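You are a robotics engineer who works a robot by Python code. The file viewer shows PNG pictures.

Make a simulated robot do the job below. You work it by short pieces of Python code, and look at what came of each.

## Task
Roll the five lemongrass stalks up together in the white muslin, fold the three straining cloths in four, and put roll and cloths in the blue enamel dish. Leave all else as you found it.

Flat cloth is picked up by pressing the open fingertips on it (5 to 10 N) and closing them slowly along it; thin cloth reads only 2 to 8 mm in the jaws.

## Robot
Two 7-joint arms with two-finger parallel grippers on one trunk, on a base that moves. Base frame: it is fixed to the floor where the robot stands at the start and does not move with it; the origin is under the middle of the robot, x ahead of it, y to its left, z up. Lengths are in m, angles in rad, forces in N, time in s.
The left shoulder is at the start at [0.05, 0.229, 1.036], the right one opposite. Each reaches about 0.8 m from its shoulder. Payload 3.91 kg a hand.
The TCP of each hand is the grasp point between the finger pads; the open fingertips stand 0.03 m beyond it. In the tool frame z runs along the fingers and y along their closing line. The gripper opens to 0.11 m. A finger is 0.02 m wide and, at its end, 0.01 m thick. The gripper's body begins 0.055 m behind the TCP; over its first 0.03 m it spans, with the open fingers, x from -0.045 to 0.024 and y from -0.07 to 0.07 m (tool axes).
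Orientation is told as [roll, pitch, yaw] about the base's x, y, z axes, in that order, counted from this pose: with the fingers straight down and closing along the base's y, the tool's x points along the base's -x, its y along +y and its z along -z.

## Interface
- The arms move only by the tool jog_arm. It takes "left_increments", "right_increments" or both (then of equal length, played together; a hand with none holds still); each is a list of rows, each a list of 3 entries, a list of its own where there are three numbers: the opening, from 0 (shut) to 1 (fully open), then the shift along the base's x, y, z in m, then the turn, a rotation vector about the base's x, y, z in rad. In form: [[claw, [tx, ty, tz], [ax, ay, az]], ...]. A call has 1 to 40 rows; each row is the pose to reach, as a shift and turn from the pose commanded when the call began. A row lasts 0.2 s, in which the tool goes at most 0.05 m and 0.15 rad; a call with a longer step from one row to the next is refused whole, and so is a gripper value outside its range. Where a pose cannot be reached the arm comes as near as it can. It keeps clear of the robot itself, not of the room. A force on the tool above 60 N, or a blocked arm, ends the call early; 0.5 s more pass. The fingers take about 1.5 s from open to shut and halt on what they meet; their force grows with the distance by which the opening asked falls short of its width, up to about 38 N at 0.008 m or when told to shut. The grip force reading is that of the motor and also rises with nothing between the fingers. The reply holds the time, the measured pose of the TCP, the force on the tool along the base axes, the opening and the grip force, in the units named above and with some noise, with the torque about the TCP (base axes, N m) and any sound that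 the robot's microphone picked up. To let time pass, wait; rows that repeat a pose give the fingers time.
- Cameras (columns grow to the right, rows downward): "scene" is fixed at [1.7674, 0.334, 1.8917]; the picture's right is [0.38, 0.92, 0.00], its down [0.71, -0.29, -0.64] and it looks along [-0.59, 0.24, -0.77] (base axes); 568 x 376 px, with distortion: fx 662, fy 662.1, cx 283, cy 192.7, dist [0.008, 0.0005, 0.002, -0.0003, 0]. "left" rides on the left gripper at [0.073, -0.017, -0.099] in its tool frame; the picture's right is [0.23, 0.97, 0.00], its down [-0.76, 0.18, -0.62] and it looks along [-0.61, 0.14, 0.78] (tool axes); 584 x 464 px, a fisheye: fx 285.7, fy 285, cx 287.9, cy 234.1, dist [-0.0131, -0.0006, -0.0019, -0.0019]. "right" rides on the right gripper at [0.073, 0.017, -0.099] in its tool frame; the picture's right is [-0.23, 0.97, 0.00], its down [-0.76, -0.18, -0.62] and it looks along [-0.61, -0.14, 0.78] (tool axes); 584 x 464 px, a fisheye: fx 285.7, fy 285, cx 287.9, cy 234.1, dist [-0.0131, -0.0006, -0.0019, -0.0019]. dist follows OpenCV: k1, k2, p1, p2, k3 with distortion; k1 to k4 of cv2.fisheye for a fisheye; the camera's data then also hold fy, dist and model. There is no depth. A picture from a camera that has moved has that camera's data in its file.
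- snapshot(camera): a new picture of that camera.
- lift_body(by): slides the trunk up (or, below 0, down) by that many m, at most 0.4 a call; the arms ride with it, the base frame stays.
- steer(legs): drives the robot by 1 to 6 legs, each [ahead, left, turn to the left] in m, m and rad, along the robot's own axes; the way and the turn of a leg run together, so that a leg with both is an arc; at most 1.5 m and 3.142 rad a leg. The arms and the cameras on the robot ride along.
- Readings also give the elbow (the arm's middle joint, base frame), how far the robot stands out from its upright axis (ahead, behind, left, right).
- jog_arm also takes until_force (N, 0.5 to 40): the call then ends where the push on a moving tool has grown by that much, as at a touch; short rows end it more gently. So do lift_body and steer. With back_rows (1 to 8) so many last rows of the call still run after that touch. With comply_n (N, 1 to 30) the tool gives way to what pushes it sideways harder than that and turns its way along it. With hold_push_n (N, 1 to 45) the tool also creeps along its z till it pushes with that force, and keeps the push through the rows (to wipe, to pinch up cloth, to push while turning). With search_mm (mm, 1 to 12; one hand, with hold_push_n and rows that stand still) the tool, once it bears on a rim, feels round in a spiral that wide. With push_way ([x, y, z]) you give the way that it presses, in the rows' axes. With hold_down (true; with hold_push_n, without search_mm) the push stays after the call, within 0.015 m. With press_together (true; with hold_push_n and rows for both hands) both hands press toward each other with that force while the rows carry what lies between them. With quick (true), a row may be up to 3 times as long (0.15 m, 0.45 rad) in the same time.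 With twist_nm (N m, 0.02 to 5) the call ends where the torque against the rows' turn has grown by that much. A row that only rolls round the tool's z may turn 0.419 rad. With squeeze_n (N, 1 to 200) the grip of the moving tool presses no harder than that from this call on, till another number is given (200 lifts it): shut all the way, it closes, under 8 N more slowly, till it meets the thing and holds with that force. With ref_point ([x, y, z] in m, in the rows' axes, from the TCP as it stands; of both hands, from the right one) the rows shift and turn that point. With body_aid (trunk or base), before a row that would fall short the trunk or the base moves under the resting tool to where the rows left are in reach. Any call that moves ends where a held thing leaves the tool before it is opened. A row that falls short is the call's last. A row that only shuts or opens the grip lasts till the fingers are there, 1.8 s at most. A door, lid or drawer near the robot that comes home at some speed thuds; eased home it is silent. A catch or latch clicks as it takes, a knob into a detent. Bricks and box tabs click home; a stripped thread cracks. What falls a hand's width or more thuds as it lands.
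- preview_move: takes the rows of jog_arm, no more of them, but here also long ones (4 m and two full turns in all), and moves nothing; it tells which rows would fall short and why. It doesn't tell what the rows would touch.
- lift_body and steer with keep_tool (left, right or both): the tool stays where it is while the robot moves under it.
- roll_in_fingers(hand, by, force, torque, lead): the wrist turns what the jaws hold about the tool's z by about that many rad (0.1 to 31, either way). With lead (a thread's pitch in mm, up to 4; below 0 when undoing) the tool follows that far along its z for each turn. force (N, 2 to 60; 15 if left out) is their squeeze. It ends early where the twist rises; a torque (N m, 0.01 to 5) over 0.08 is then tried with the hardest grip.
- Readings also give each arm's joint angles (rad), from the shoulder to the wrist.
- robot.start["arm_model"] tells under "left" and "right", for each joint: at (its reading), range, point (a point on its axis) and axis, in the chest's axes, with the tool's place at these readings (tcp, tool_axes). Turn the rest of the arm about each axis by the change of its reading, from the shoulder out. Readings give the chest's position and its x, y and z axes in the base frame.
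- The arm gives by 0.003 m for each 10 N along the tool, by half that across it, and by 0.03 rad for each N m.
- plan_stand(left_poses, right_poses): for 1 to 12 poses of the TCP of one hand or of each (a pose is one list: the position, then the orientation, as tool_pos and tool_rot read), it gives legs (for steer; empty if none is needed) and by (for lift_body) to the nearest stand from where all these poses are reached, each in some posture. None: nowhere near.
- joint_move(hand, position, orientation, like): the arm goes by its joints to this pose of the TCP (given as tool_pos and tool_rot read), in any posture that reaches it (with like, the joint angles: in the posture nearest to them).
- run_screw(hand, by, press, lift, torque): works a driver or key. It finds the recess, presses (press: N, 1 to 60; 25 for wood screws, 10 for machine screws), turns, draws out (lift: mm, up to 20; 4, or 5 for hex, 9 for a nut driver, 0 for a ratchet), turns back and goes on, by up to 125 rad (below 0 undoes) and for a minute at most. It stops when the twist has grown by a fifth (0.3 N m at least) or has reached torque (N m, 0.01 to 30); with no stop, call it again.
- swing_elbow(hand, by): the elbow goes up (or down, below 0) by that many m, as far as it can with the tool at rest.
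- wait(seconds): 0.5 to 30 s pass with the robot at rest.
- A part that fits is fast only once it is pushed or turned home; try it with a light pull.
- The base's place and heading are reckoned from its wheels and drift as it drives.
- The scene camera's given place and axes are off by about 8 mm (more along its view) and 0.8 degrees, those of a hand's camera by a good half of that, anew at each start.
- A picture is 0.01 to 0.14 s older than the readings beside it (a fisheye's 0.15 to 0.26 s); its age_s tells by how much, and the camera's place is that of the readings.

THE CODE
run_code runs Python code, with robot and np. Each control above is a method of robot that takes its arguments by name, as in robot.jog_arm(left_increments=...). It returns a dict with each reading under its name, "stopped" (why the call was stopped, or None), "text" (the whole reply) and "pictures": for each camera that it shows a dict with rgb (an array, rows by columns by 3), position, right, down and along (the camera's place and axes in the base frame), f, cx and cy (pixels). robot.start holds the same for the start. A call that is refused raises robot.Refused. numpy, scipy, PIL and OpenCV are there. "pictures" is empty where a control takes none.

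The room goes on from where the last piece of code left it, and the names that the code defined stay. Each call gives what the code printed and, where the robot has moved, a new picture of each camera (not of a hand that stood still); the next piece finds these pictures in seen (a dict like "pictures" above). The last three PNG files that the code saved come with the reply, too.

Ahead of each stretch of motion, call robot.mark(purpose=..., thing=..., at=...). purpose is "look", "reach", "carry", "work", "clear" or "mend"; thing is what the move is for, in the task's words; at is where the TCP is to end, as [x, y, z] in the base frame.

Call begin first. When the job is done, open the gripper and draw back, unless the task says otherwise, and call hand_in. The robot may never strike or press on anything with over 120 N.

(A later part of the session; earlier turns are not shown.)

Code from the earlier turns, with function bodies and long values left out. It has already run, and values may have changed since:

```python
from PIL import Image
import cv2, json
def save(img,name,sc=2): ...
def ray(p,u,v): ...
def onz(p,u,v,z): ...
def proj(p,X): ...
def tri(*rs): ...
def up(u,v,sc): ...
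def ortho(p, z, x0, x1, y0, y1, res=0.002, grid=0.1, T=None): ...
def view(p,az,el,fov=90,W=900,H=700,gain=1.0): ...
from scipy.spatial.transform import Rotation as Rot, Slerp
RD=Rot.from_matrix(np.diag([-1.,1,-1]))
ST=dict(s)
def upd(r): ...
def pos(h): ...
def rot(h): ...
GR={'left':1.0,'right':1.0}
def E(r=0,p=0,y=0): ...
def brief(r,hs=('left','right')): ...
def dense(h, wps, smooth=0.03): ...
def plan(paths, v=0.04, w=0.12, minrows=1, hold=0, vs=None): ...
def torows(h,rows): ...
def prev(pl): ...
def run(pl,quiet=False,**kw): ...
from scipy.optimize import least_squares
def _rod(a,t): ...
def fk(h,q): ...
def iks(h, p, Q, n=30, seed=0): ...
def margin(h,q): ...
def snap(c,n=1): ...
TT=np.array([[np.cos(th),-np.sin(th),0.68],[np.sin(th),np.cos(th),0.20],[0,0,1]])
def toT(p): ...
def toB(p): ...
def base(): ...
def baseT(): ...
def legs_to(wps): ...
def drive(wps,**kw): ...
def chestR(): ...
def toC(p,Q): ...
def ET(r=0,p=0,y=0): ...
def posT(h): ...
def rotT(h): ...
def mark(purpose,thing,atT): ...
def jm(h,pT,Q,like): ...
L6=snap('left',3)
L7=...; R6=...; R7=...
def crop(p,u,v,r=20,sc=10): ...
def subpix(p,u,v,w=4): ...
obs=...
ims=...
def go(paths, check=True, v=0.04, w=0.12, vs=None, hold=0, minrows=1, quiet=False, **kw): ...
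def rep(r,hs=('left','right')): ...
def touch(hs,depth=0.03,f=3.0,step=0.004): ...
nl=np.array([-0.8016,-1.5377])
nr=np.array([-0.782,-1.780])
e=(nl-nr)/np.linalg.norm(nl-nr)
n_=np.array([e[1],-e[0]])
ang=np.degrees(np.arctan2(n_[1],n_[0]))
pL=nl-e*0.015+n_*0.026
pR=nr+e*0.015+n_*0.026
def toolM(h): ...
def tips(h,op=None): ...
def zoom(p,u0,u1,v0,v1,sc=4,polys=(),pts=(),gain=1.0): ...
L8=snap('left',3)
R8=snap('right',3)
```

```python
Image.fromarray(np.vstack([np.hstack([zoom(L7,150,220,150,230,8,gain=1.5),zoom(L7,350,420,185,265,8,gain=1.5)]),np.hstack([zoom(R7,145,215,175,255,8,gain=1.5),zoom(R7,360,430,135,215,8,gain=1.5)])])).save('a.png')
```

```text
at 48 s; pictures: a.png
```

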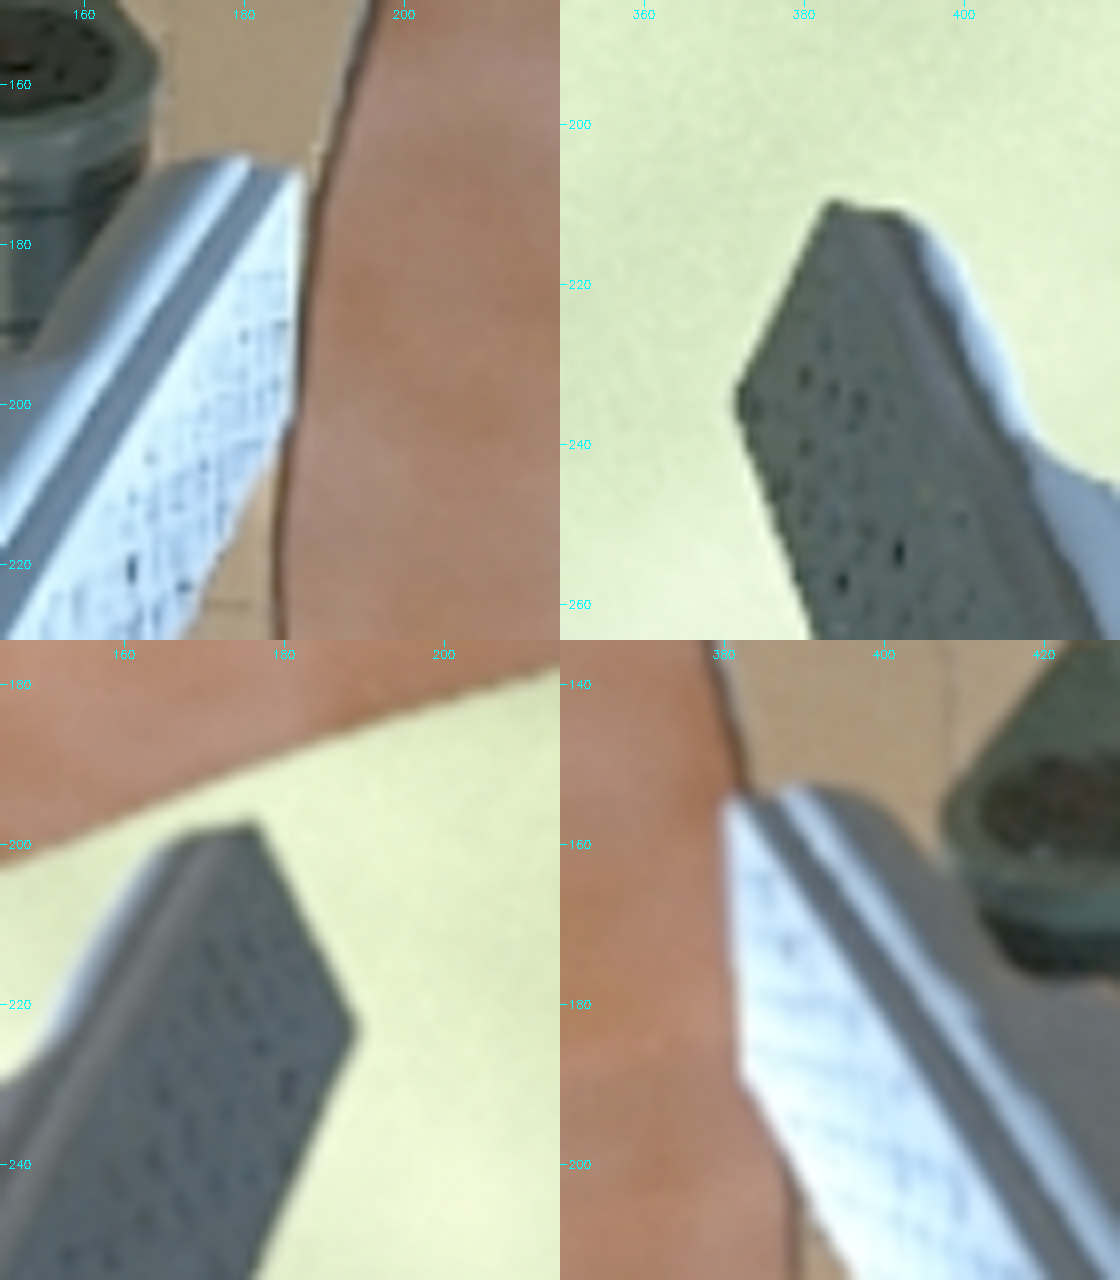

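```python
def camM(p): return np.array([p['right'],p['down'],p['along']]).T
NOM={h:(toolM(h).T@(p['position']-pos(h)),toolM(h).T@camM(p)) for h,p in(('left',L8),('right',R8))}
for h,sg in(('left',-1),('right',1)):
    print(NOM[h][0]); NOM[h]=(np.array([0.073,sg*0.017,-0.099]),Rot.from_matrix(NOM[h][1]).as_matrix())
def corr(p,c):
    q=dict(p);M=camM(p); q['position']=np.array(p['position'])+M@c[:3]; M2=M@Rot.from_rotvec(c[3:]).as_matrix()
    q['right'],q['down'],q['along']=M2.T; return q
def toolcam(h):
    p=dict(L8);p['position']=NOM[h][0];p['right'],p['down'],p['along']=NOM[h][1].T;return p
FT={'left':[(1,-.055,187.5,171),(-1,-.055,186,202),(1,.055,383,209.3),(-1,.055,371,234),(1,-.01835,253.5,182.5),(1,.01835,323,197),(-1,.01835,314,225)],
    'right':[(1,-.055,176.5,196.7),(-1,-.055,189.3,223),(1,.055,380,154),(-1,.055,382,188.5),(1,-.01835,236.5,182),(-1,-.01835,247,211),(1,.01835,309.5,166)]}
O=[]
names=['nl','fl','nr','fr']
for k,o in obs.items():
    for p,u,v in o: O.append(('left' if (p is L6 or p is L7) else 'right',p,names.index(k),u,v))
for k,p,h,u,v in [('nr',R6,'right',287.5,106.5),('fr',R6,'right',163,151.5),('nl',R6,'right',322,221),('fl',R6,'right',215.5,247),('fr',L6,'left',372.5,228.5),('nl',L8,'left',247.3,153.5),('fl',L8,'left',543,237),('nr',R8,'right',329.5,156),('fr',R8,'right',41,237)]:
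    if k=='fr' and p is L6: continue
    O.append((h,p,names.index(k),*subpix(p,u,v,3)))
def res(x):
    c={'left':x[:6],'right':x[6:12]};X=x[12:24].reshape(4,3);w=x[24];off={'left':np.zeros(3),'right':x[25:28]}
    out=[]
    for h in c:
        out+=list(c[h][:3]/0.004)+list(c[h][3:]/0.007)
        tc=corr(toolcam(h),c[h])
        for sx,y,u,v in FT[h]: out+=list((proj(tc,np.array([sx*w,y,0.03]))-[u,v])/1.0)
    for h,p,i,u,v in O:
        d=np.linalg.norm(X[i]-p['position'])
        out+=list((proj(corr(p,c[h]),X[i]+off[h])-[u,v])/np.hypot(1.0,0.001*285/d))
    out+=list(x[25:28]/0.004)+list((X[:,2]-0.763)/0.003)
    return np.array(out)
x0=np.r_[np.zeros(12),toB(np.array([[-.8016,-1.5377,.76],[-.563,-1.515,.76],[-.782,-1.78,.76],[-.545,-1.76,.76]])).ravel(),0.01,0,0,0]
sol=least_squares(res,x0,x_scale=0.001);x=sol.x
print(x[:6],x[6:12],x[24:],toT(x[12:24].reshape(4,3)),np.sqrt(np.mean(sol.fun**2)))
CAL={'left':x[:6].copy(),'right':x[6:12].copy(),'scene':np.zeros(6)}
snap_raw=snap
def snap(c,n=2):
    p=snap_raw(c,n); q=corr(p,CAL[c]); q['raw']=p; return q
```

```text
[ 0.0741 -0.0167 -0.0991]
[ 0.0738  0.0177 -0.0985]
[ 0.001  -0.0055 -0.006   0.0012 -0.0001  0.0082] [ 0.0057 -0.001   0.0015 -0.0135  0.001  -0.0061] [ 0.0096  0.     -0.0077 -0.0044] [[-0.8012 -1.5283  0.7617]
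 [-0.5623 -1.5082  0.7641]
 [-0.7838 -1.7691  0.7627]
 [-0.547  -1.7501  0.7638]] 0.6841434542872911
at 48 s; pictures: none, as the robot has not moved
```

```python
def pinch(hs,f=7.0,pre=5,step=0.04,**kw):
    g0=max(GR[h] for h in hs); n=int(np.ceil(g0/step))
    inc={h+'_increments':[[GR[h],[0,0,0],[0,0,0]]]*pre+[[GR[h]*(1-(i+1)/n),[0,0,0],[0,0,0]] for i in range(n)]+[[0,[0,0,0],[0,0,0]]]*1 for h in hs}
    r=upd(robot.jog_arm(**inc,hold_push_n=f,**kw))
    for h in hs: GR[h]=0.0
    rep(r,hs); return r
mark('reach','the green straining cloth',[*(pL+0.004*n_+0.004*e),0.79])
r=go({'left':[([*(posT('left')[:2]+0.004*n_+0.004*e),0.7945],None,None)]},check=False)
r=pinch(['left','right'])
```

```text
t=48.4 stopped=None
  left [-0.7709 -1.5464  0.7944] [ -0.1   0.3 -85.3] F [0.1, 0.0, -0.1] open 0.0367 gf 0.1
t=51.8 stopped=None
  left [-0.7683 -1.5458  0.7929] [  0.6   0.1 -85.4] F [3.5, 2.2, 8.7] open 0.0 gf 29.5
  right [-0.759  -1.7622  0.7881] [-0.4  0.1 94.3] F [-1.1, -1.0, 6.0] open 0.0 gf 30.0
at 52 s; pictures: scene, right, left
```

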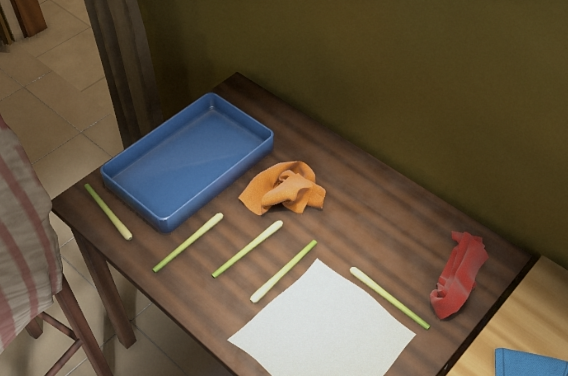

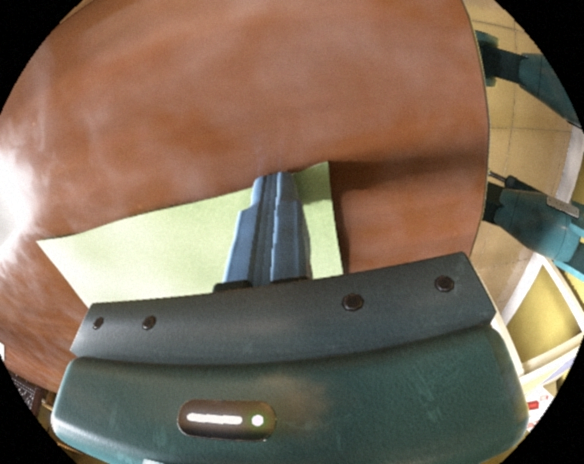

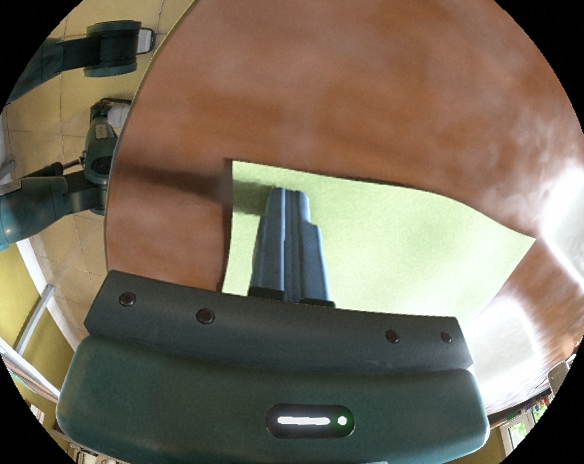

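```python
L9=snap('left',4);R9=snap('right',4)
X=x[12:24].reshape(4,3);offR=x[25:28]
Image.fromarray(np.hstack([zoom(L9,200,380,130,290,4,tips('left'),[X[0]]),zoom(R9,190,370,130,290,4,tips('right'),[X[2]+offR])])).save('a.png')
print(toT(onz(L9,*subpix(L9,231.5,159),0.7617)),toT(onz(L9,*subpix(L9,535,238),0.7641)))
print(toT(onz(R9,*subpix(R9,327,161),0.7627+offR[2])-offR),toT(onz(R9,*subpix(R9,37,241),0.7638+offR[2])-offR))
Image.fromarray(np.hstack([zoom(L9,250,340,160,240,8),zoom(R9,230,320,150,230,8)])).save('b.png')
print(r['text'])
```

```text
[-0.8009 -1.5275  0.7617] [-0.5603 -1.5076  0.7641]
[-0.7833 -1.7696  0.7627] [-0.547  -1.75    0.7638]
clock: 51.8
left_tool_pos: [0.64, -1.5257, 0.7929]
left_tool_rot: [0.011, 0.002, -1.052]
left_ft_force: [3.5, 2.2, 8.7]
left_mean force: [1.76, 1.82, 6.32]
left_torque: [0.09, -0.12, -0.01]
left_opening: 0.0
left_finger_force: 29.5
left_joint angles: [1.513, 0.494, -1.78, 1.552, 1.513, -1.33, -0.435]
left_elbow: [0.39, -1.375, 1.0541]
right_tool_pos: [0.7402, -1.7178, 0.7881]
right_tool_rot: [-0.007, 0.002, 2.084]
right_ft_force: [-1.1, -1.0, 6.0]
right_mean force: [-0.53, -0.96, 5.88]
right_torque: [-0.09, 0.04, 0.0]
right_opening: 0.0
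right_finger_force: 30.0
right_joint angles: [1.527, 0.447, -1.817, 1.501, 1.545, -1.302, -0.567]
right_elbow: [0.7029, -2.005, 1.0571]
left joints allow a turn about the tool's z of: [2.443, -3.491]
right joints allow a turn about the tool's z of: [3.491, -2.269]
trunk travel left (down, up): [-0.295, 0.208]
robot x, y, heading: [0.2493, -1.8458, 0.457]
stands out: [0.55, 0.3, 0.42, 0.41]
chest position: [0.2477, -1.8428, 1.0748]
chest axes: [[0.899, 0.4379, 0.0009], [-0.4379, 0.899, 0.0001], [-0.0008, -0.0005, 1.0]]
at 52 s; pictures: a.png, b.png
```

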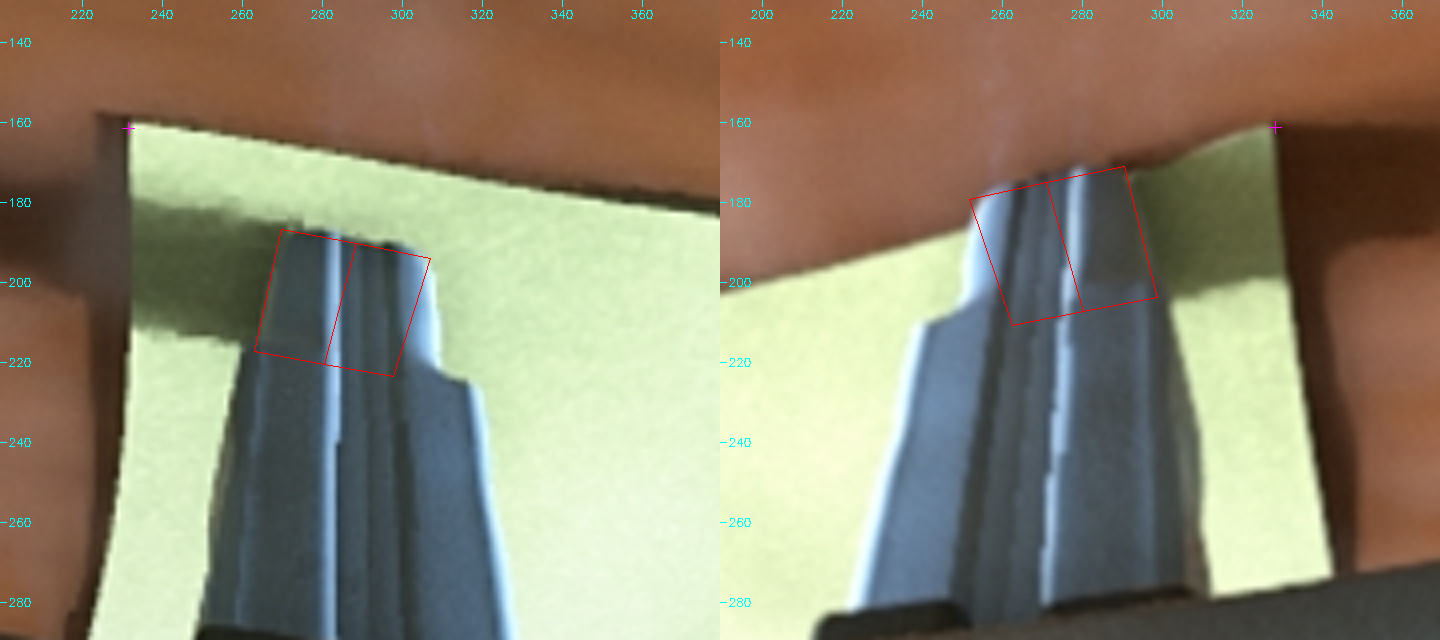

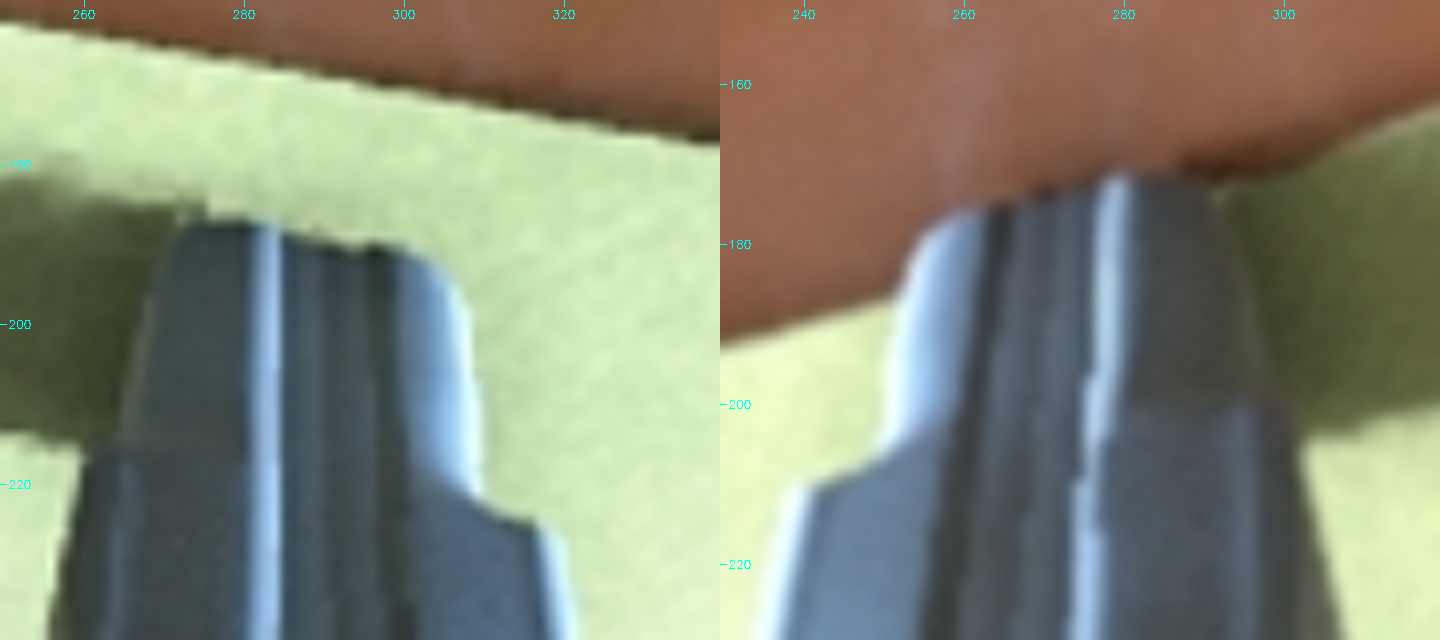

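```python
mark('carry','the green straining cloth',posT('left')+[0,0,0.025])
r=go({'left':[(posT('left')+[0.003,0,0.027],None,None)],'right':[(posT('right')+[0.003,0,0.027],None,None)]},v=0.012,check=False)
```

```text
t=52.9 stopped=None
  left [-0.7679 -1.5459  0.8155] [ -0.1   0.2 -85.5] F [-0.1, 0.1, -0.3] open 0.0 gf 29.5
  right [-0.7552 -1.7628  0.8121] [-0.4  0.  94.3] F [-0.2, 0.4, -0.1] open 0.0 gf 29.4
at 53 s; pictures: scene, right, left
```

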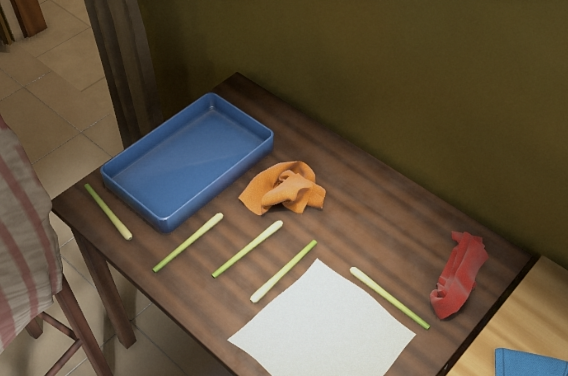

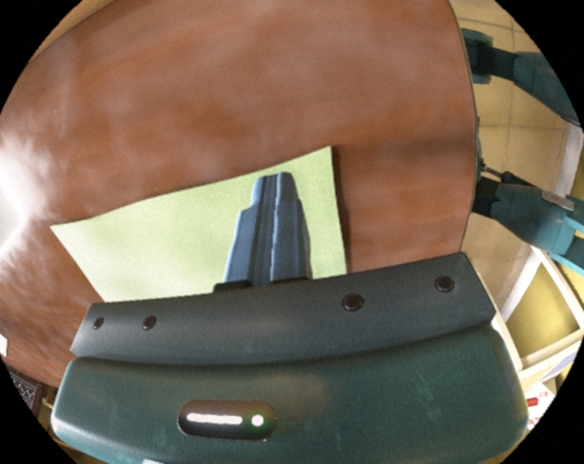

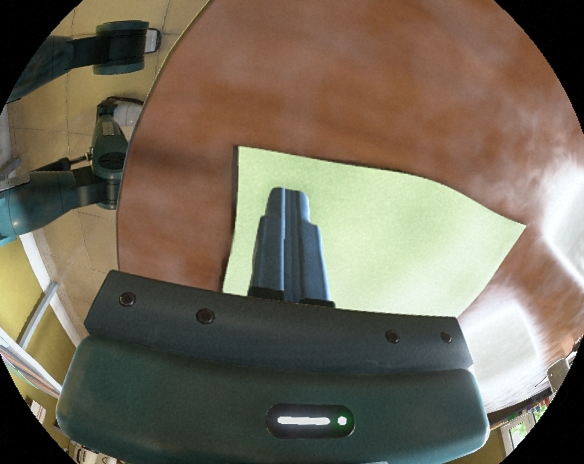

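```python
nl=toT(X[0])[:2]; nr=toT(X[2]+offR)[:2]
pL=nl-e*0.018+n_*0.046; pR=nr+e*0.018+n_*0.046
mark('mend','the green straining cloth',[*pL,0.793])
r=go({'left':[([*pL,0.812],ET(y=-90+ang),0.62),([*pL,0.7955],None,0.62)],'right':[([*pR,0.808],ET(y=90+ang),0.62),([*pR,0.791],None,0.62)]},vs=[0.006,0.008],check=False)
def press_close(hs,g1,f=8.0,pre=4,step=0.035):
    g0=max(GR[h] for h in hs); n=int(np.ceil((g0-g1)/step))
    inc={h+'_increments':[[GR[h],[0,0,0],[0,0,0]]]*pre+[[GR[h]+(g1-GR[h])*(i+1)/n,[0,0,0],[0,0,0]] for i in range(n)] for h in hs}
    r=upd(robot.jog_arm(**inc,hold_push_n=f))
    for h in hs: GR[h]=g1
    rep(r,hs); return r
r=press_close(['left','right'],0.3)
```

```text
t=54.5 stopped=None
  left [-0.7537 -1.5427  0.795 ] [  0.1  -0.2 -85.4] F [-0.3, 0.1, -0.1] open 0.0683 gf 0.1
  right [-0.7423 -1.7538  0.7907] [ 0.4  0.  94.8] F [-0.2, -0.1, 0.2] open 0.0683 gf 0.0
t=58.1 stopped=None
  left [-0.7521 -1.5432  0.793 ] [  0.6   0.  -85.3] F [2.5, 2.4, 8.1] open 0.0336 gf 0.8
  right [-0.7402 -1.7542  0.7883] [-0.3 -0.3 94.7] F [2.3, 2.1, 8.9] open 0.0339 gf 2.9
at 58 s; pictures: scene, right, left
```

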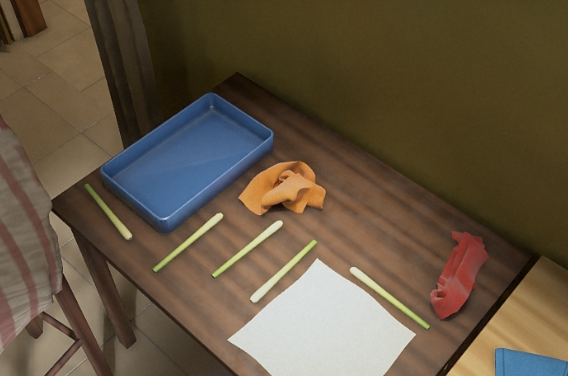

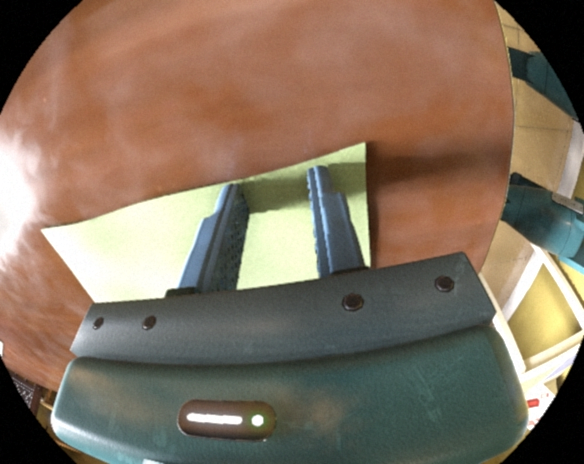

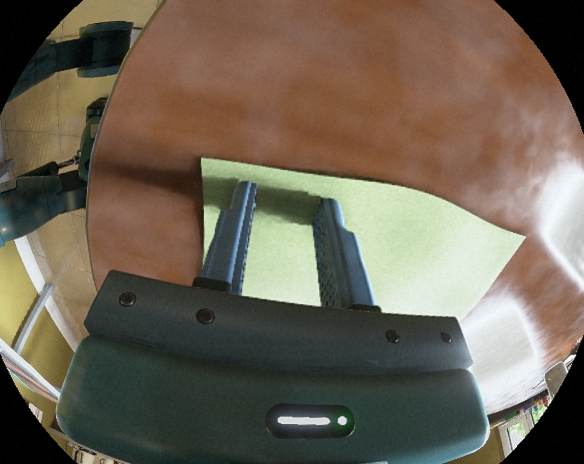

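```python
L10=snap('left',4);R10=snap('right',4)
L7c=corr(L7,CAL['left']);R7c=corr(R7,CAL['right']);L8c=corr(L8,CAL['left']);R8c=corr(R8,CAL['right'])
a=[ortho(p,0.7625,-0.83,-0.65,-1.62,-1.49,0.0004,0.02,TT) for p in(L7c,L8c,L9,L10)]
b=[ortho(p,0.758,-0.81,-0.63,-1.81,-1.68,0.0004,0.02,TT) for p in(R7c,R8c,R9,R10)]
Image.fromarray(np.vstack([np.hstack(a[:2]),np.hstack(a[2:])])).save('a.png')
Image.fromarray(np.vstack([np.hstack(b[:2]),np.hstack(b[2:])])).save('b.png')
Image.fromarray(np.hstack([zoom(L10,180,380,130,290,4),zoom(R10,190,390,130,290,4)])).save('c.png')
```

```text
at 58 s; pictures: a.png, b.png, c.png
```

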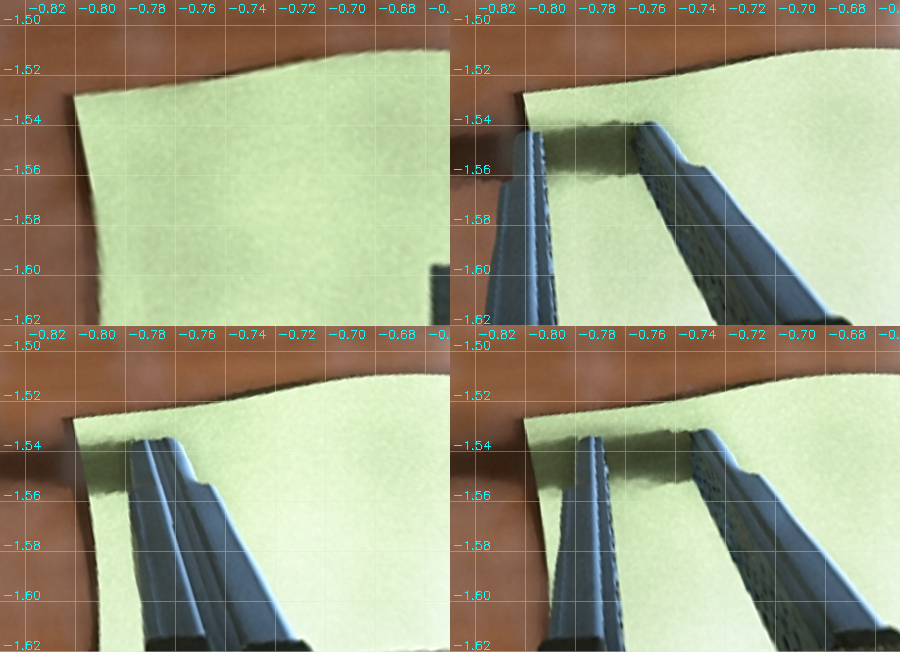

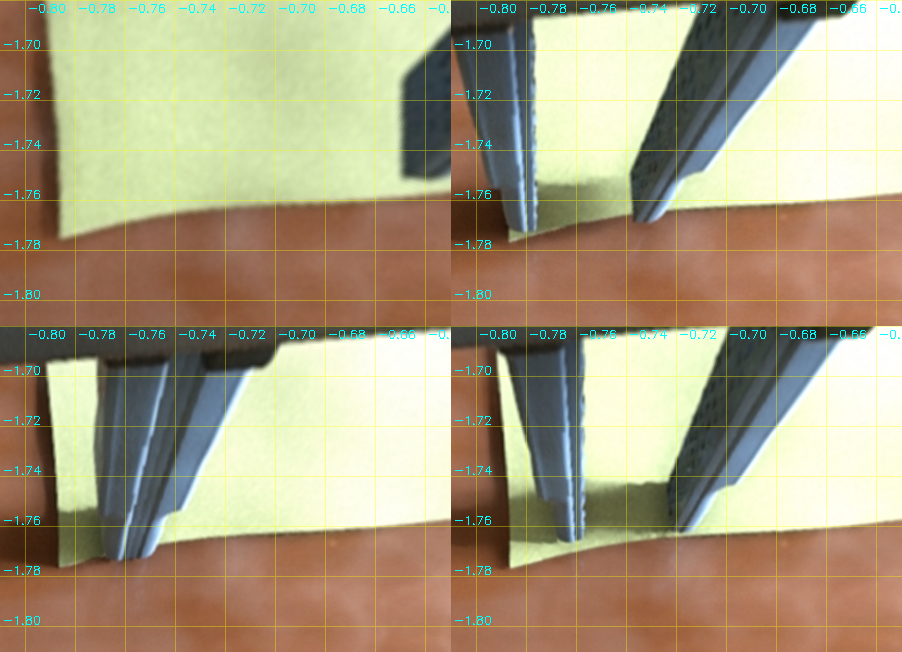

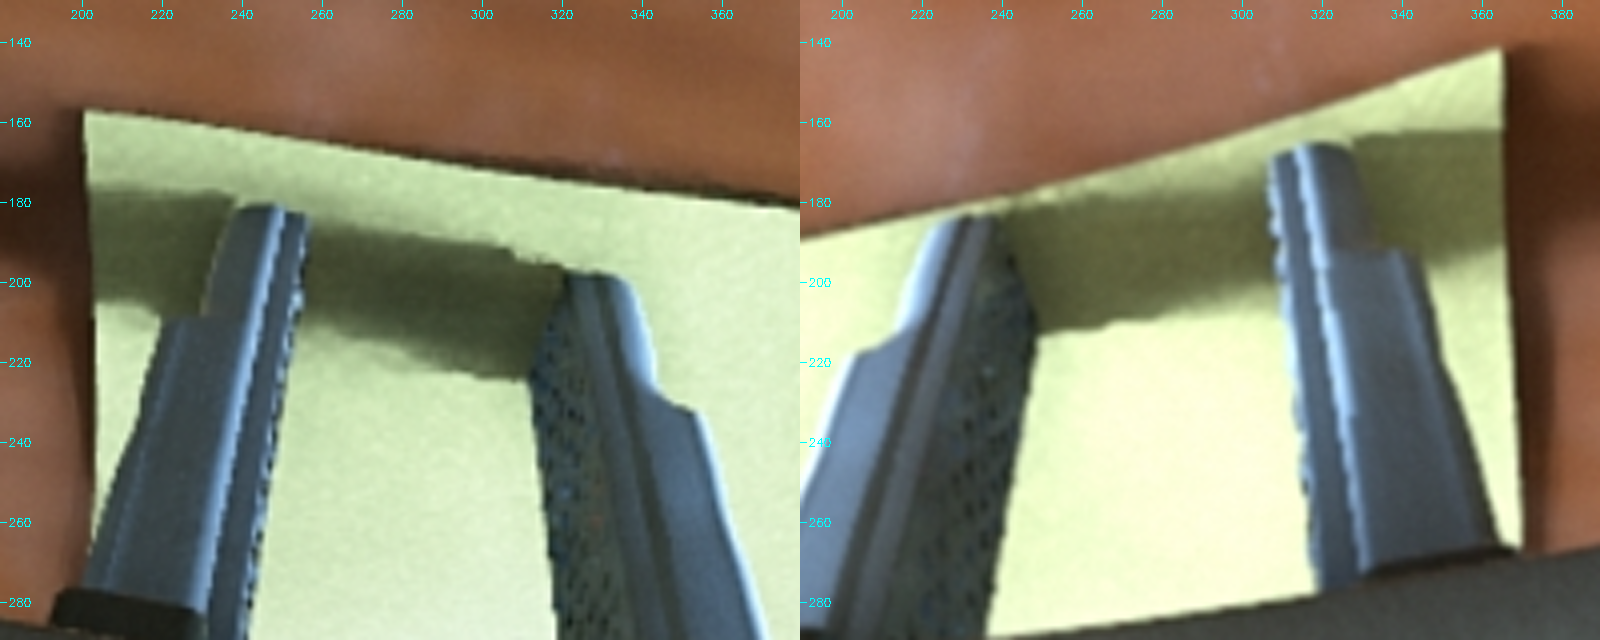

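```python
def press_move(d,f=7.0,n=6,pre=0,g=None):
    inc={}
    for h,dv in d.items():
        db=np.r_[TT[:2,:2]@np.array(dv[:2]),0]
        g1=GR[h] if g is None else g
        inc[h+'_increments']=[[GR[h],[0,0,0],[0,0,0]]]*pre+[[GR[h]+(g1-GR[h])*(i+1)/n,[float(z) for z in db*(i+1)/n],[0,0,0]] for i in range(n)]
        GR[h]=g1
    r=upd(robot.jog_arm(**inc,hold_push_n=f)); rep(r,list(d)); return r
mark('mend','the green straining cloth',posT('left')+[-0.025,0,0])
r=press_move({'left':-0.022*n_,'right':-0.022*n_},f=7,n=7)
L11=snap('left',3);R11=snap('right',3)
a=[ortho(p,0.7625,-0.83,-0.65,-1.62,-1.49,0.0004,0.02,TT) for p in(L10,L11)]
b=[ortho(p,0.758,-0.81,-0.63,-1.81,-1.68,0.0004,0.02,TT) for p in(R10,R11)]
Image.fromarray(np.vstack([np.hstack(a),np.hstack(b)])).save('a.png')
```

```text
t=59.8 stopped=None
  left [-0.7722 -1.5448  0.7928] [  0.6   0.  -85.4] F [5.2, 2.9, 6.0] open 0.0325 gf 0.0
  right [-0.761  -1.7558  0.7883] [-0.3 -0.3 94.7] F [4.0, 2.6, 7.1] open 0.0336 gf 1.9
Traceback (most recent call last):
  File "code32", line 15, in <module>
    Image.fromarray(np.vstack([np.hstack(a),np.hstack(b)])).save('a.png')
                    ~~~~~~~~~^^^^^^^^^^^^^^^^^^^^^^^^^^^^^
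ValueError: all the input array dimensions except for the concatenation axis must match exactly, but along dimension 1, the array at index 0 has size 900 and the array at index 1 has size 902
at 60 s; pictures: scene, right, left
```

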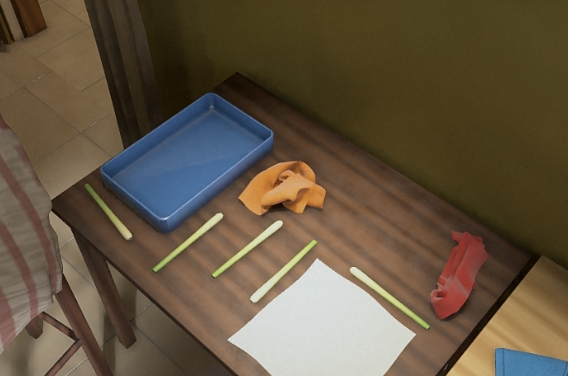

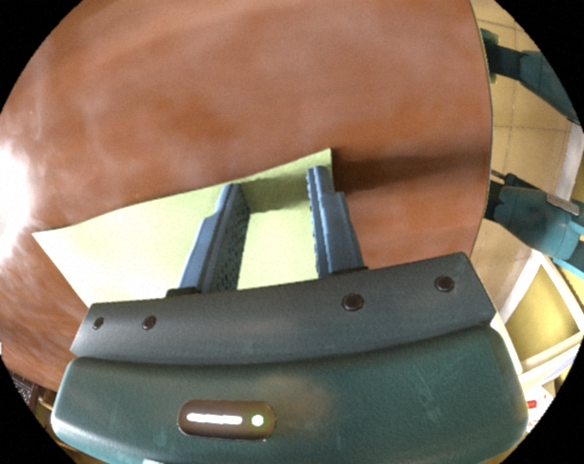

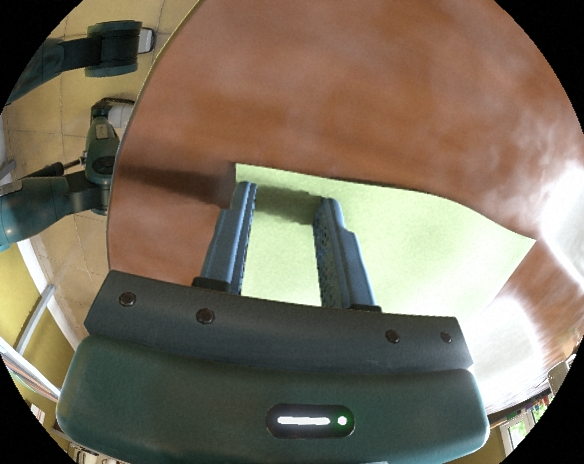

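```python
pL=nl-e*0.018+n_*0.014; pR=nr+e*0.018+n_*0.014
QL=ET(y=ang)*E(0,-4,0)*E(y=-90);QR=ET(y=ang)*E(0,-4,0)*E(y=90)
mark('mend','the green straining cloth',[*pL,0.793])
r=go({'left':[(posT('left')+[-0.003,0,0.009],None,0.36),([*pL,0.802],QL,0.5),([*pL,0.797],None,0.5)],'right':[(posT('right')+[-0.003,0,0.009],None,0.36),([*pR,0.798],QR,0.5),([*pR,0.7925],None,0.5)]},v=0.008,check=False)
r=press_close(['left','right'],0.0,f=8)
L12=snap('left',3);R12=snap('right',3)
Image.fromarray(np.hstack([zoom(L12,200,400,130,290,4),zoom(R12,170,370,130,290,4)])).save('c.png')
```

```text
t=61.1 stopped=None
  left [-0.7896 -1.5449  0.7948] [  3.4  -0.4 -85.2] F [-0.4, 0.6, 4.9] open 0.0552 gf 0.0
  right [-0.7776 -1.7571  0.7902] [-3.4  0.2 94.8] F [0.0, 0.9, 2.8] open 0.0552 gf 0.1
t=67.9 stopped=None
  left [-0.7923 -1.5461  0.7929] [  2.9  -0.3 -85.2] F [-6.1, -2.7, 7.4] open 0.0 gf 29.5
  right [-0.7801 -1.7571  0.7885] [-3.1  0.1 94.9] F [-5.2, -3.7, 8.3] open 0.0 gf 29.4
at 68 s; pictures: scene, right, left, c.png
```

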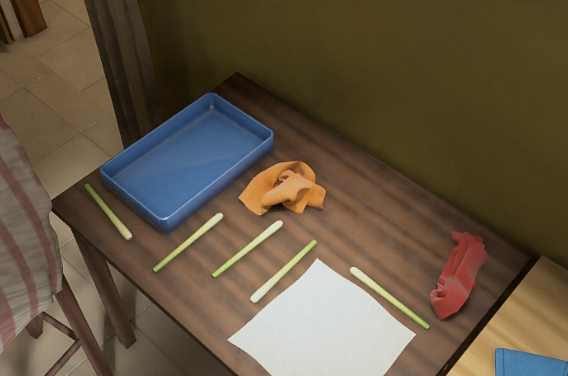

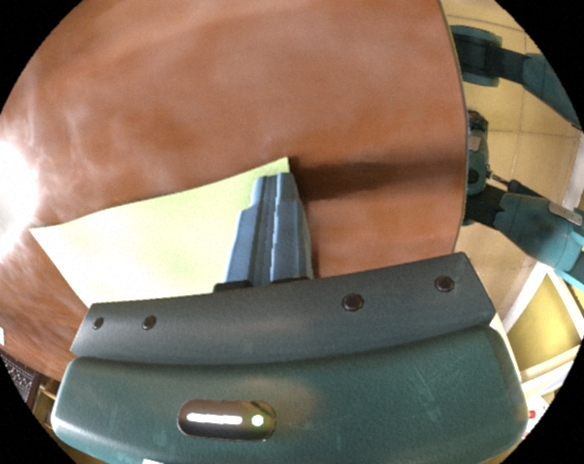

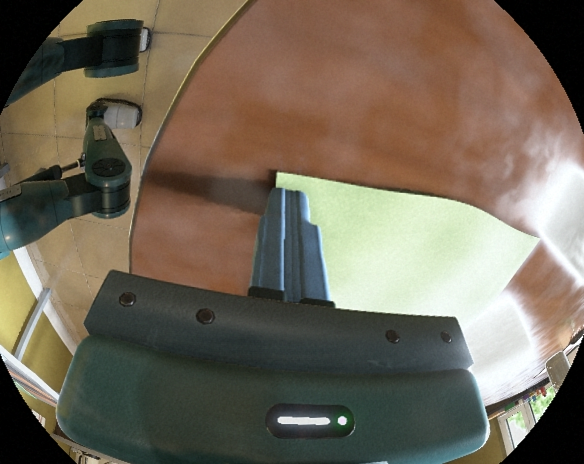

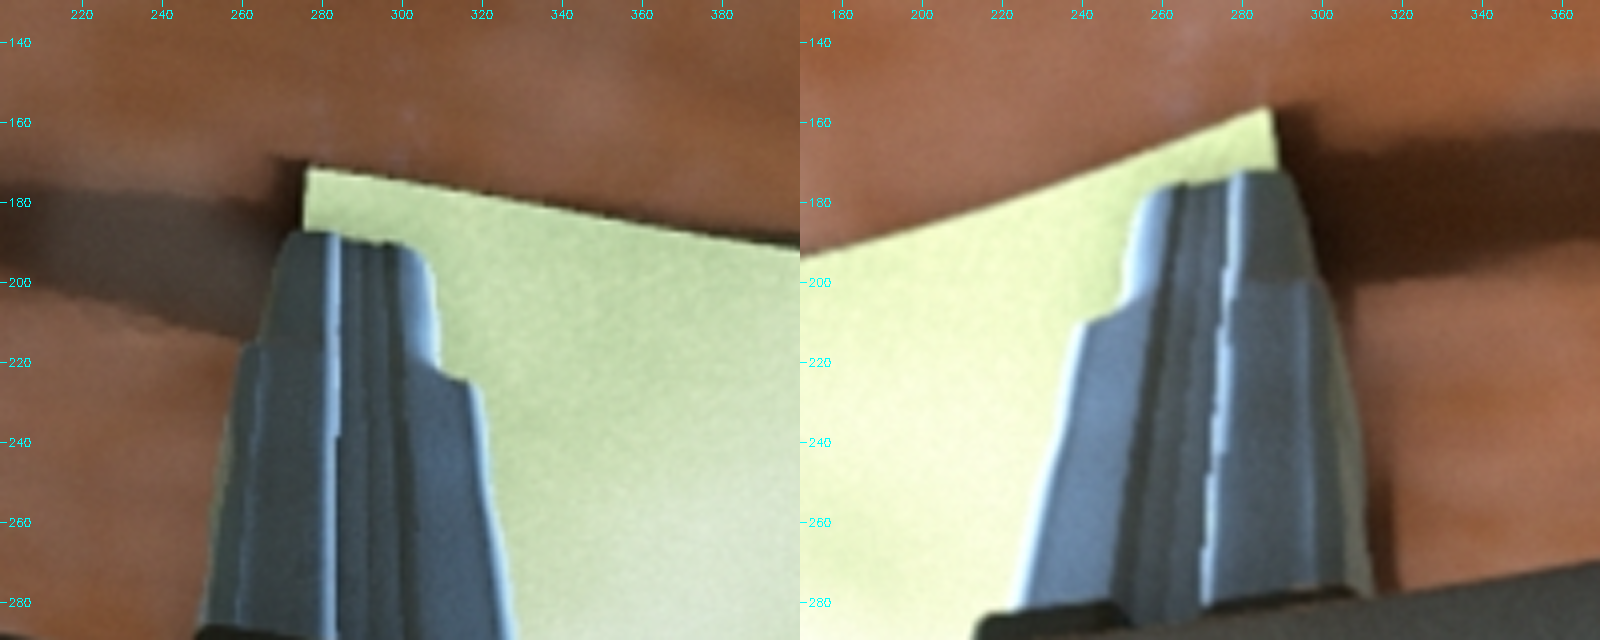

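```python
mark('clear','the green cloth',posT('left')+[0,0,0.03])
r=go({'left':[(posT('left')+[0.002,0,0.03],ET(y=-90+ang),None)],'right':[(posT('right')+[0.002,0,0.03],ET(y=90+ang),None)]},v=0.015,check=False)
L13=snap('left',5);R13=snap('right',5)
Image.fromarray(np.vstack([np.hstack([zoom(p,262,317,172,212,10) for p in(L9,L12,L13)]),np.hstack([zoom(p,245,300,160,200,10) for p in(R9,R12,R13)])])).save('a.png')
for p in(L9,L12,L13): print([p['rgb'][183:196,u,1].tolist() for u in(278,296)])
for p in(R9,R12,R13): print([p['rgb'][168:182,u,1].tolist() for u in(263,284)])
```

```text
t=69.0 stopped=None
  left [-0.7871 -1.5447  0.8201] [  0.8  -0.1 -85.2] F [-0.2, 0.3, -0.2] open 0.0 gf 29.9
  right [-0.7752 -1.757   0.8154] [-0.5  0.2 94.4] F [-0.2, 0.1, -0.3] open 0.0 gf 29.6
[[211, 208, 210, 178, 119, 64, 63, 66, 68, 68, 70, 71, 71], [217, 216, 213, 210, 212, 211, 200, 123, 55, 52, 57, 59, 59]]
[[197, 190, 188, 172, 131, 61, 57, 63, 62, 62, 63, 65, 67], [208, 208, 204, 197, 194, 193, 184, 114, 50, 49, 52, 53, 53]]
[[231, 231, 233, 201, 136, 74, 73, 77, 76, 75, 75, 74, 75], [231, 234, 236, 236, 231, 229, 216, 134, 60, 58, 61, 61, 60]]
[[100, 98, 96, 95, 94, 94, 92, 86, 80, 76, 72, 72, 72, 70], [85, 83, 79, 71, 64, 63, 65, 66, 67, 67, 69, 69, 71, 70]]
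[[238, 233, 231, 230, 231, 234, 226, 192, 141, 97, 83, 82, 83, 83], [226, 225, 221, 194, 142, 91, 78, 80, 78, 76, 74, 74, 75, 75]]
[[241, 242, 245, 243, 241, 239, 232, 198, 145, 100, 85, 82, 83, 80], [232, 234, 225, 179, 118, 81, 73, 75, 75, 75, 75, 74, 73, 72]]
at 69 s; pictures: scene, right, left, a.png
```

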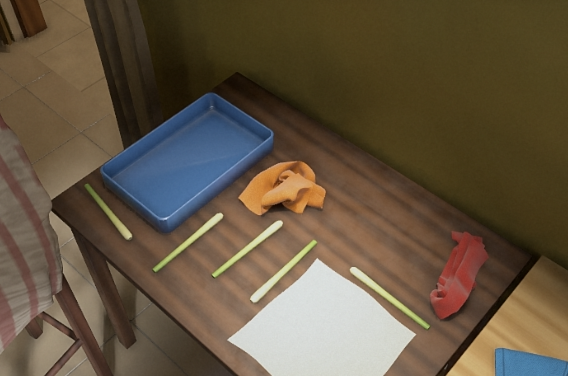

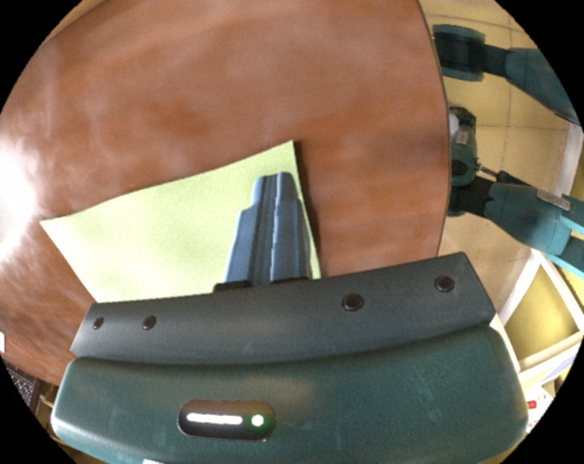

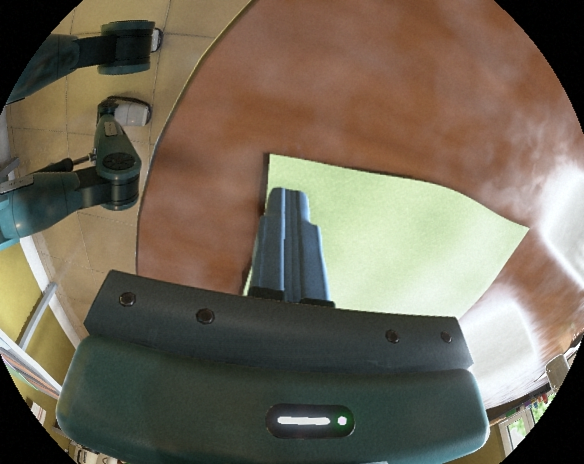

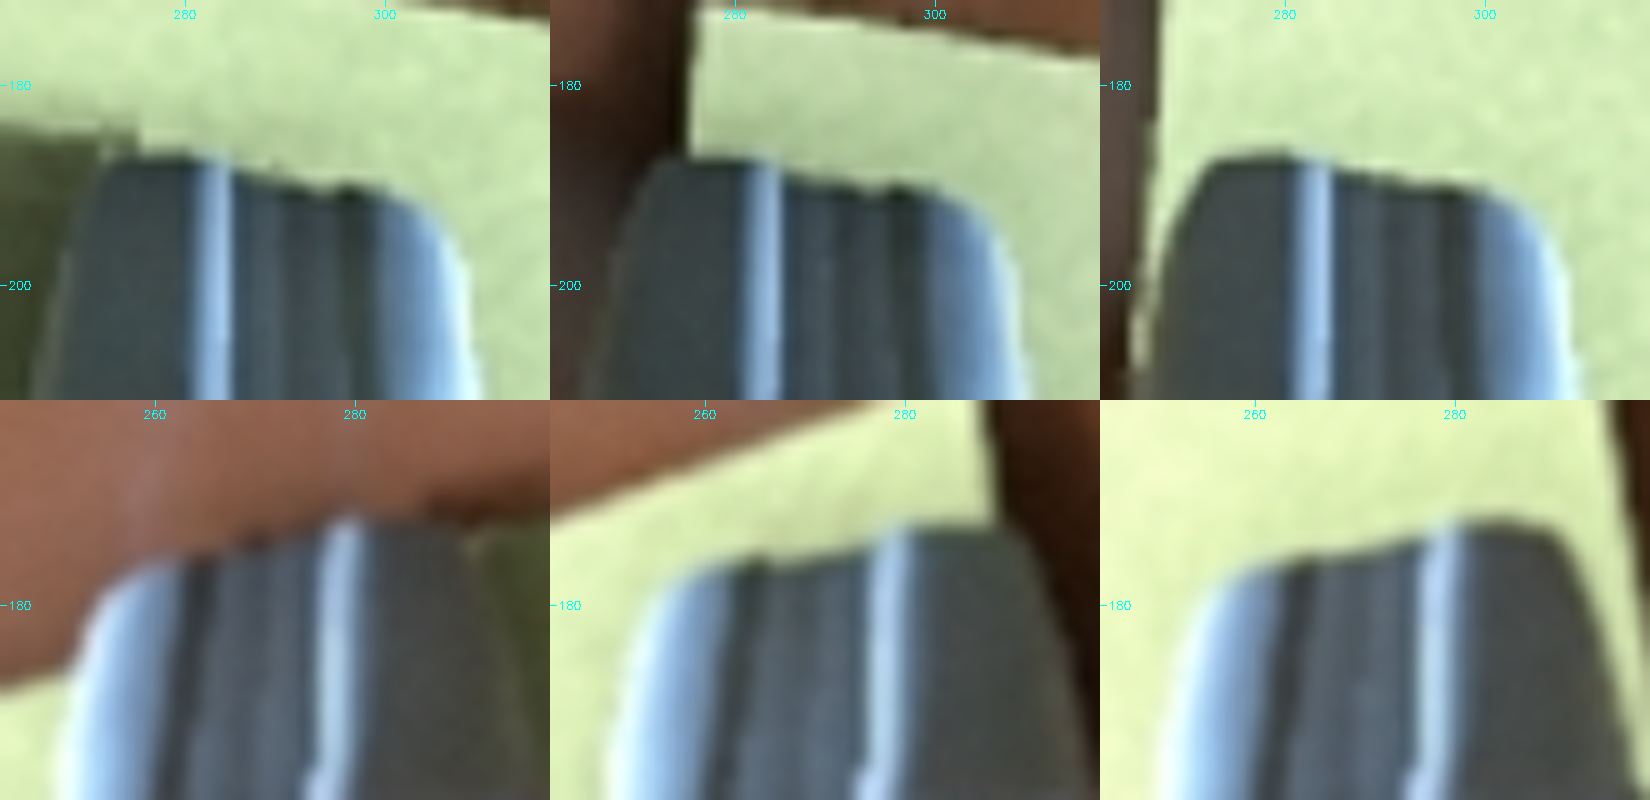

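```python
def robT(pl):  # robot frame -> table frame
    p,hd=baseT(); c,s_=np.cos(np.radians(hd)),np.sin(np.radians(hd))
    return np.array([p[0]+c*pl[0]-s_*pl[1],p[1]+s_*pl[0]+c*pl[1],pl[2]])
def ER(r=0,p=0,y=0): return ET(y=baseT()[1])*E(r,p,y)
mark('clear','the green cloth',robT([0.45,0.2,1.2]))
r=go({'left':[(robT([0.46,0.15,0.90]),ER(0,-5,-65),0.15),(robT([0.45,0.20,1.02]),ER(0,-33,12),0.6)],'right':[(robT([0.46,-0.13,0.90]),ER(0,-5,65),0.15),(robT([0.45,-0.20,1.02]),ER(0,-33,-20),0.6)]})
r=upd(robot.lift_body(by=0.19));print(r['stands out'])
mark('reach','the lemongrass stalks',[-0.6,-3.0,1.2])
r=drive([(-1.24,-2.05,-50),(-0.95,-2.62,-45)])
```

```text
t=73.4 stopped=None
  left [-0.8116 -1.462   1.0198] [  0.  -33.1  12.9] F [0.4, 0.4, -0.3] open 0.0669 gf 0.1
  right [-0.8047 -1.8623  1.0197] [  0.1 -33.2 -18.8] F [-0.6, -0.2, -0.2] open 0.0666 gf 0.0
[0.48, 0.3, 0.52, 0.51]
legs [[0.18, -0.35, -0.892], [0.616, -0.171, 0.087]]
t=83.2 stopped=None
  left [ 1.4223 -2.5196  1.2097] [  0.  -33.1  -6.9] F [0.5, 0.2, -0.2] open 0.0669 gf 0.1 elb [1.3181, -2.209, 1.3309]
  right [ 1.2939 -2.8985  1.2098] [  0.1 -33.2 -38.4] F [-0.1, 0.4, 0.5] open 0.0666 gf 0.1 elb [1.0292, -3.0712, 1.343]
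base (array([-0.94 , -2.609]), np.float64(-44.35138191639566)) [0.48, 0.3, 0.52, 0.51]
at 83 s; pictures: scene, right, left
```

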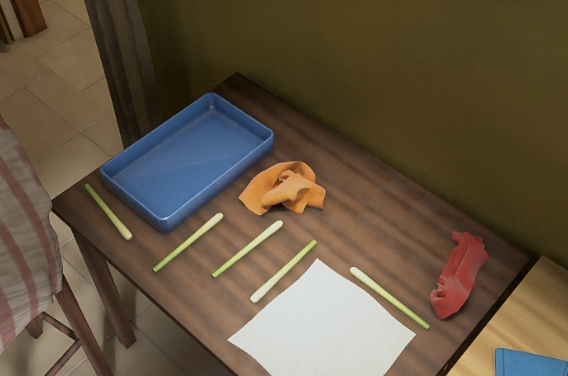

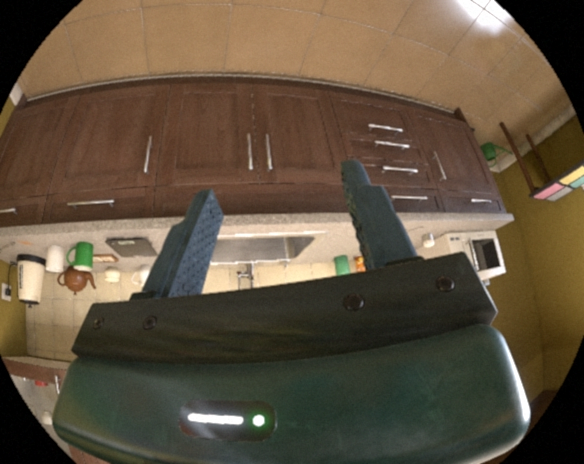

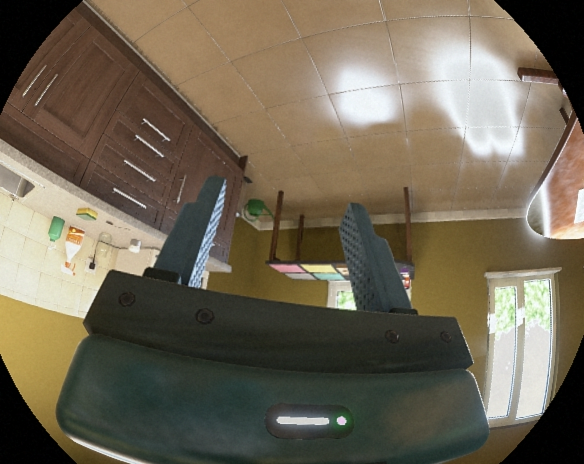

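```python
La=snap('left',3);Ra=snap('right',3)
a=ortho(La,0.0,-1.2,2.6,-4.4,-0.8,0.006,0.25,TT);b=ortho(La,0.76,-1.2,2.6,-4.4,-0.8,0.006,0.25,TT)
Image.fromarray(np.hstack([a,b])).save('a.png')
Image.fromarray(view(Ra,-62,-18,115,1500,600,1.1)).save('b.png')
```

```text
at 83 s; pictures: a.png, b.png
```

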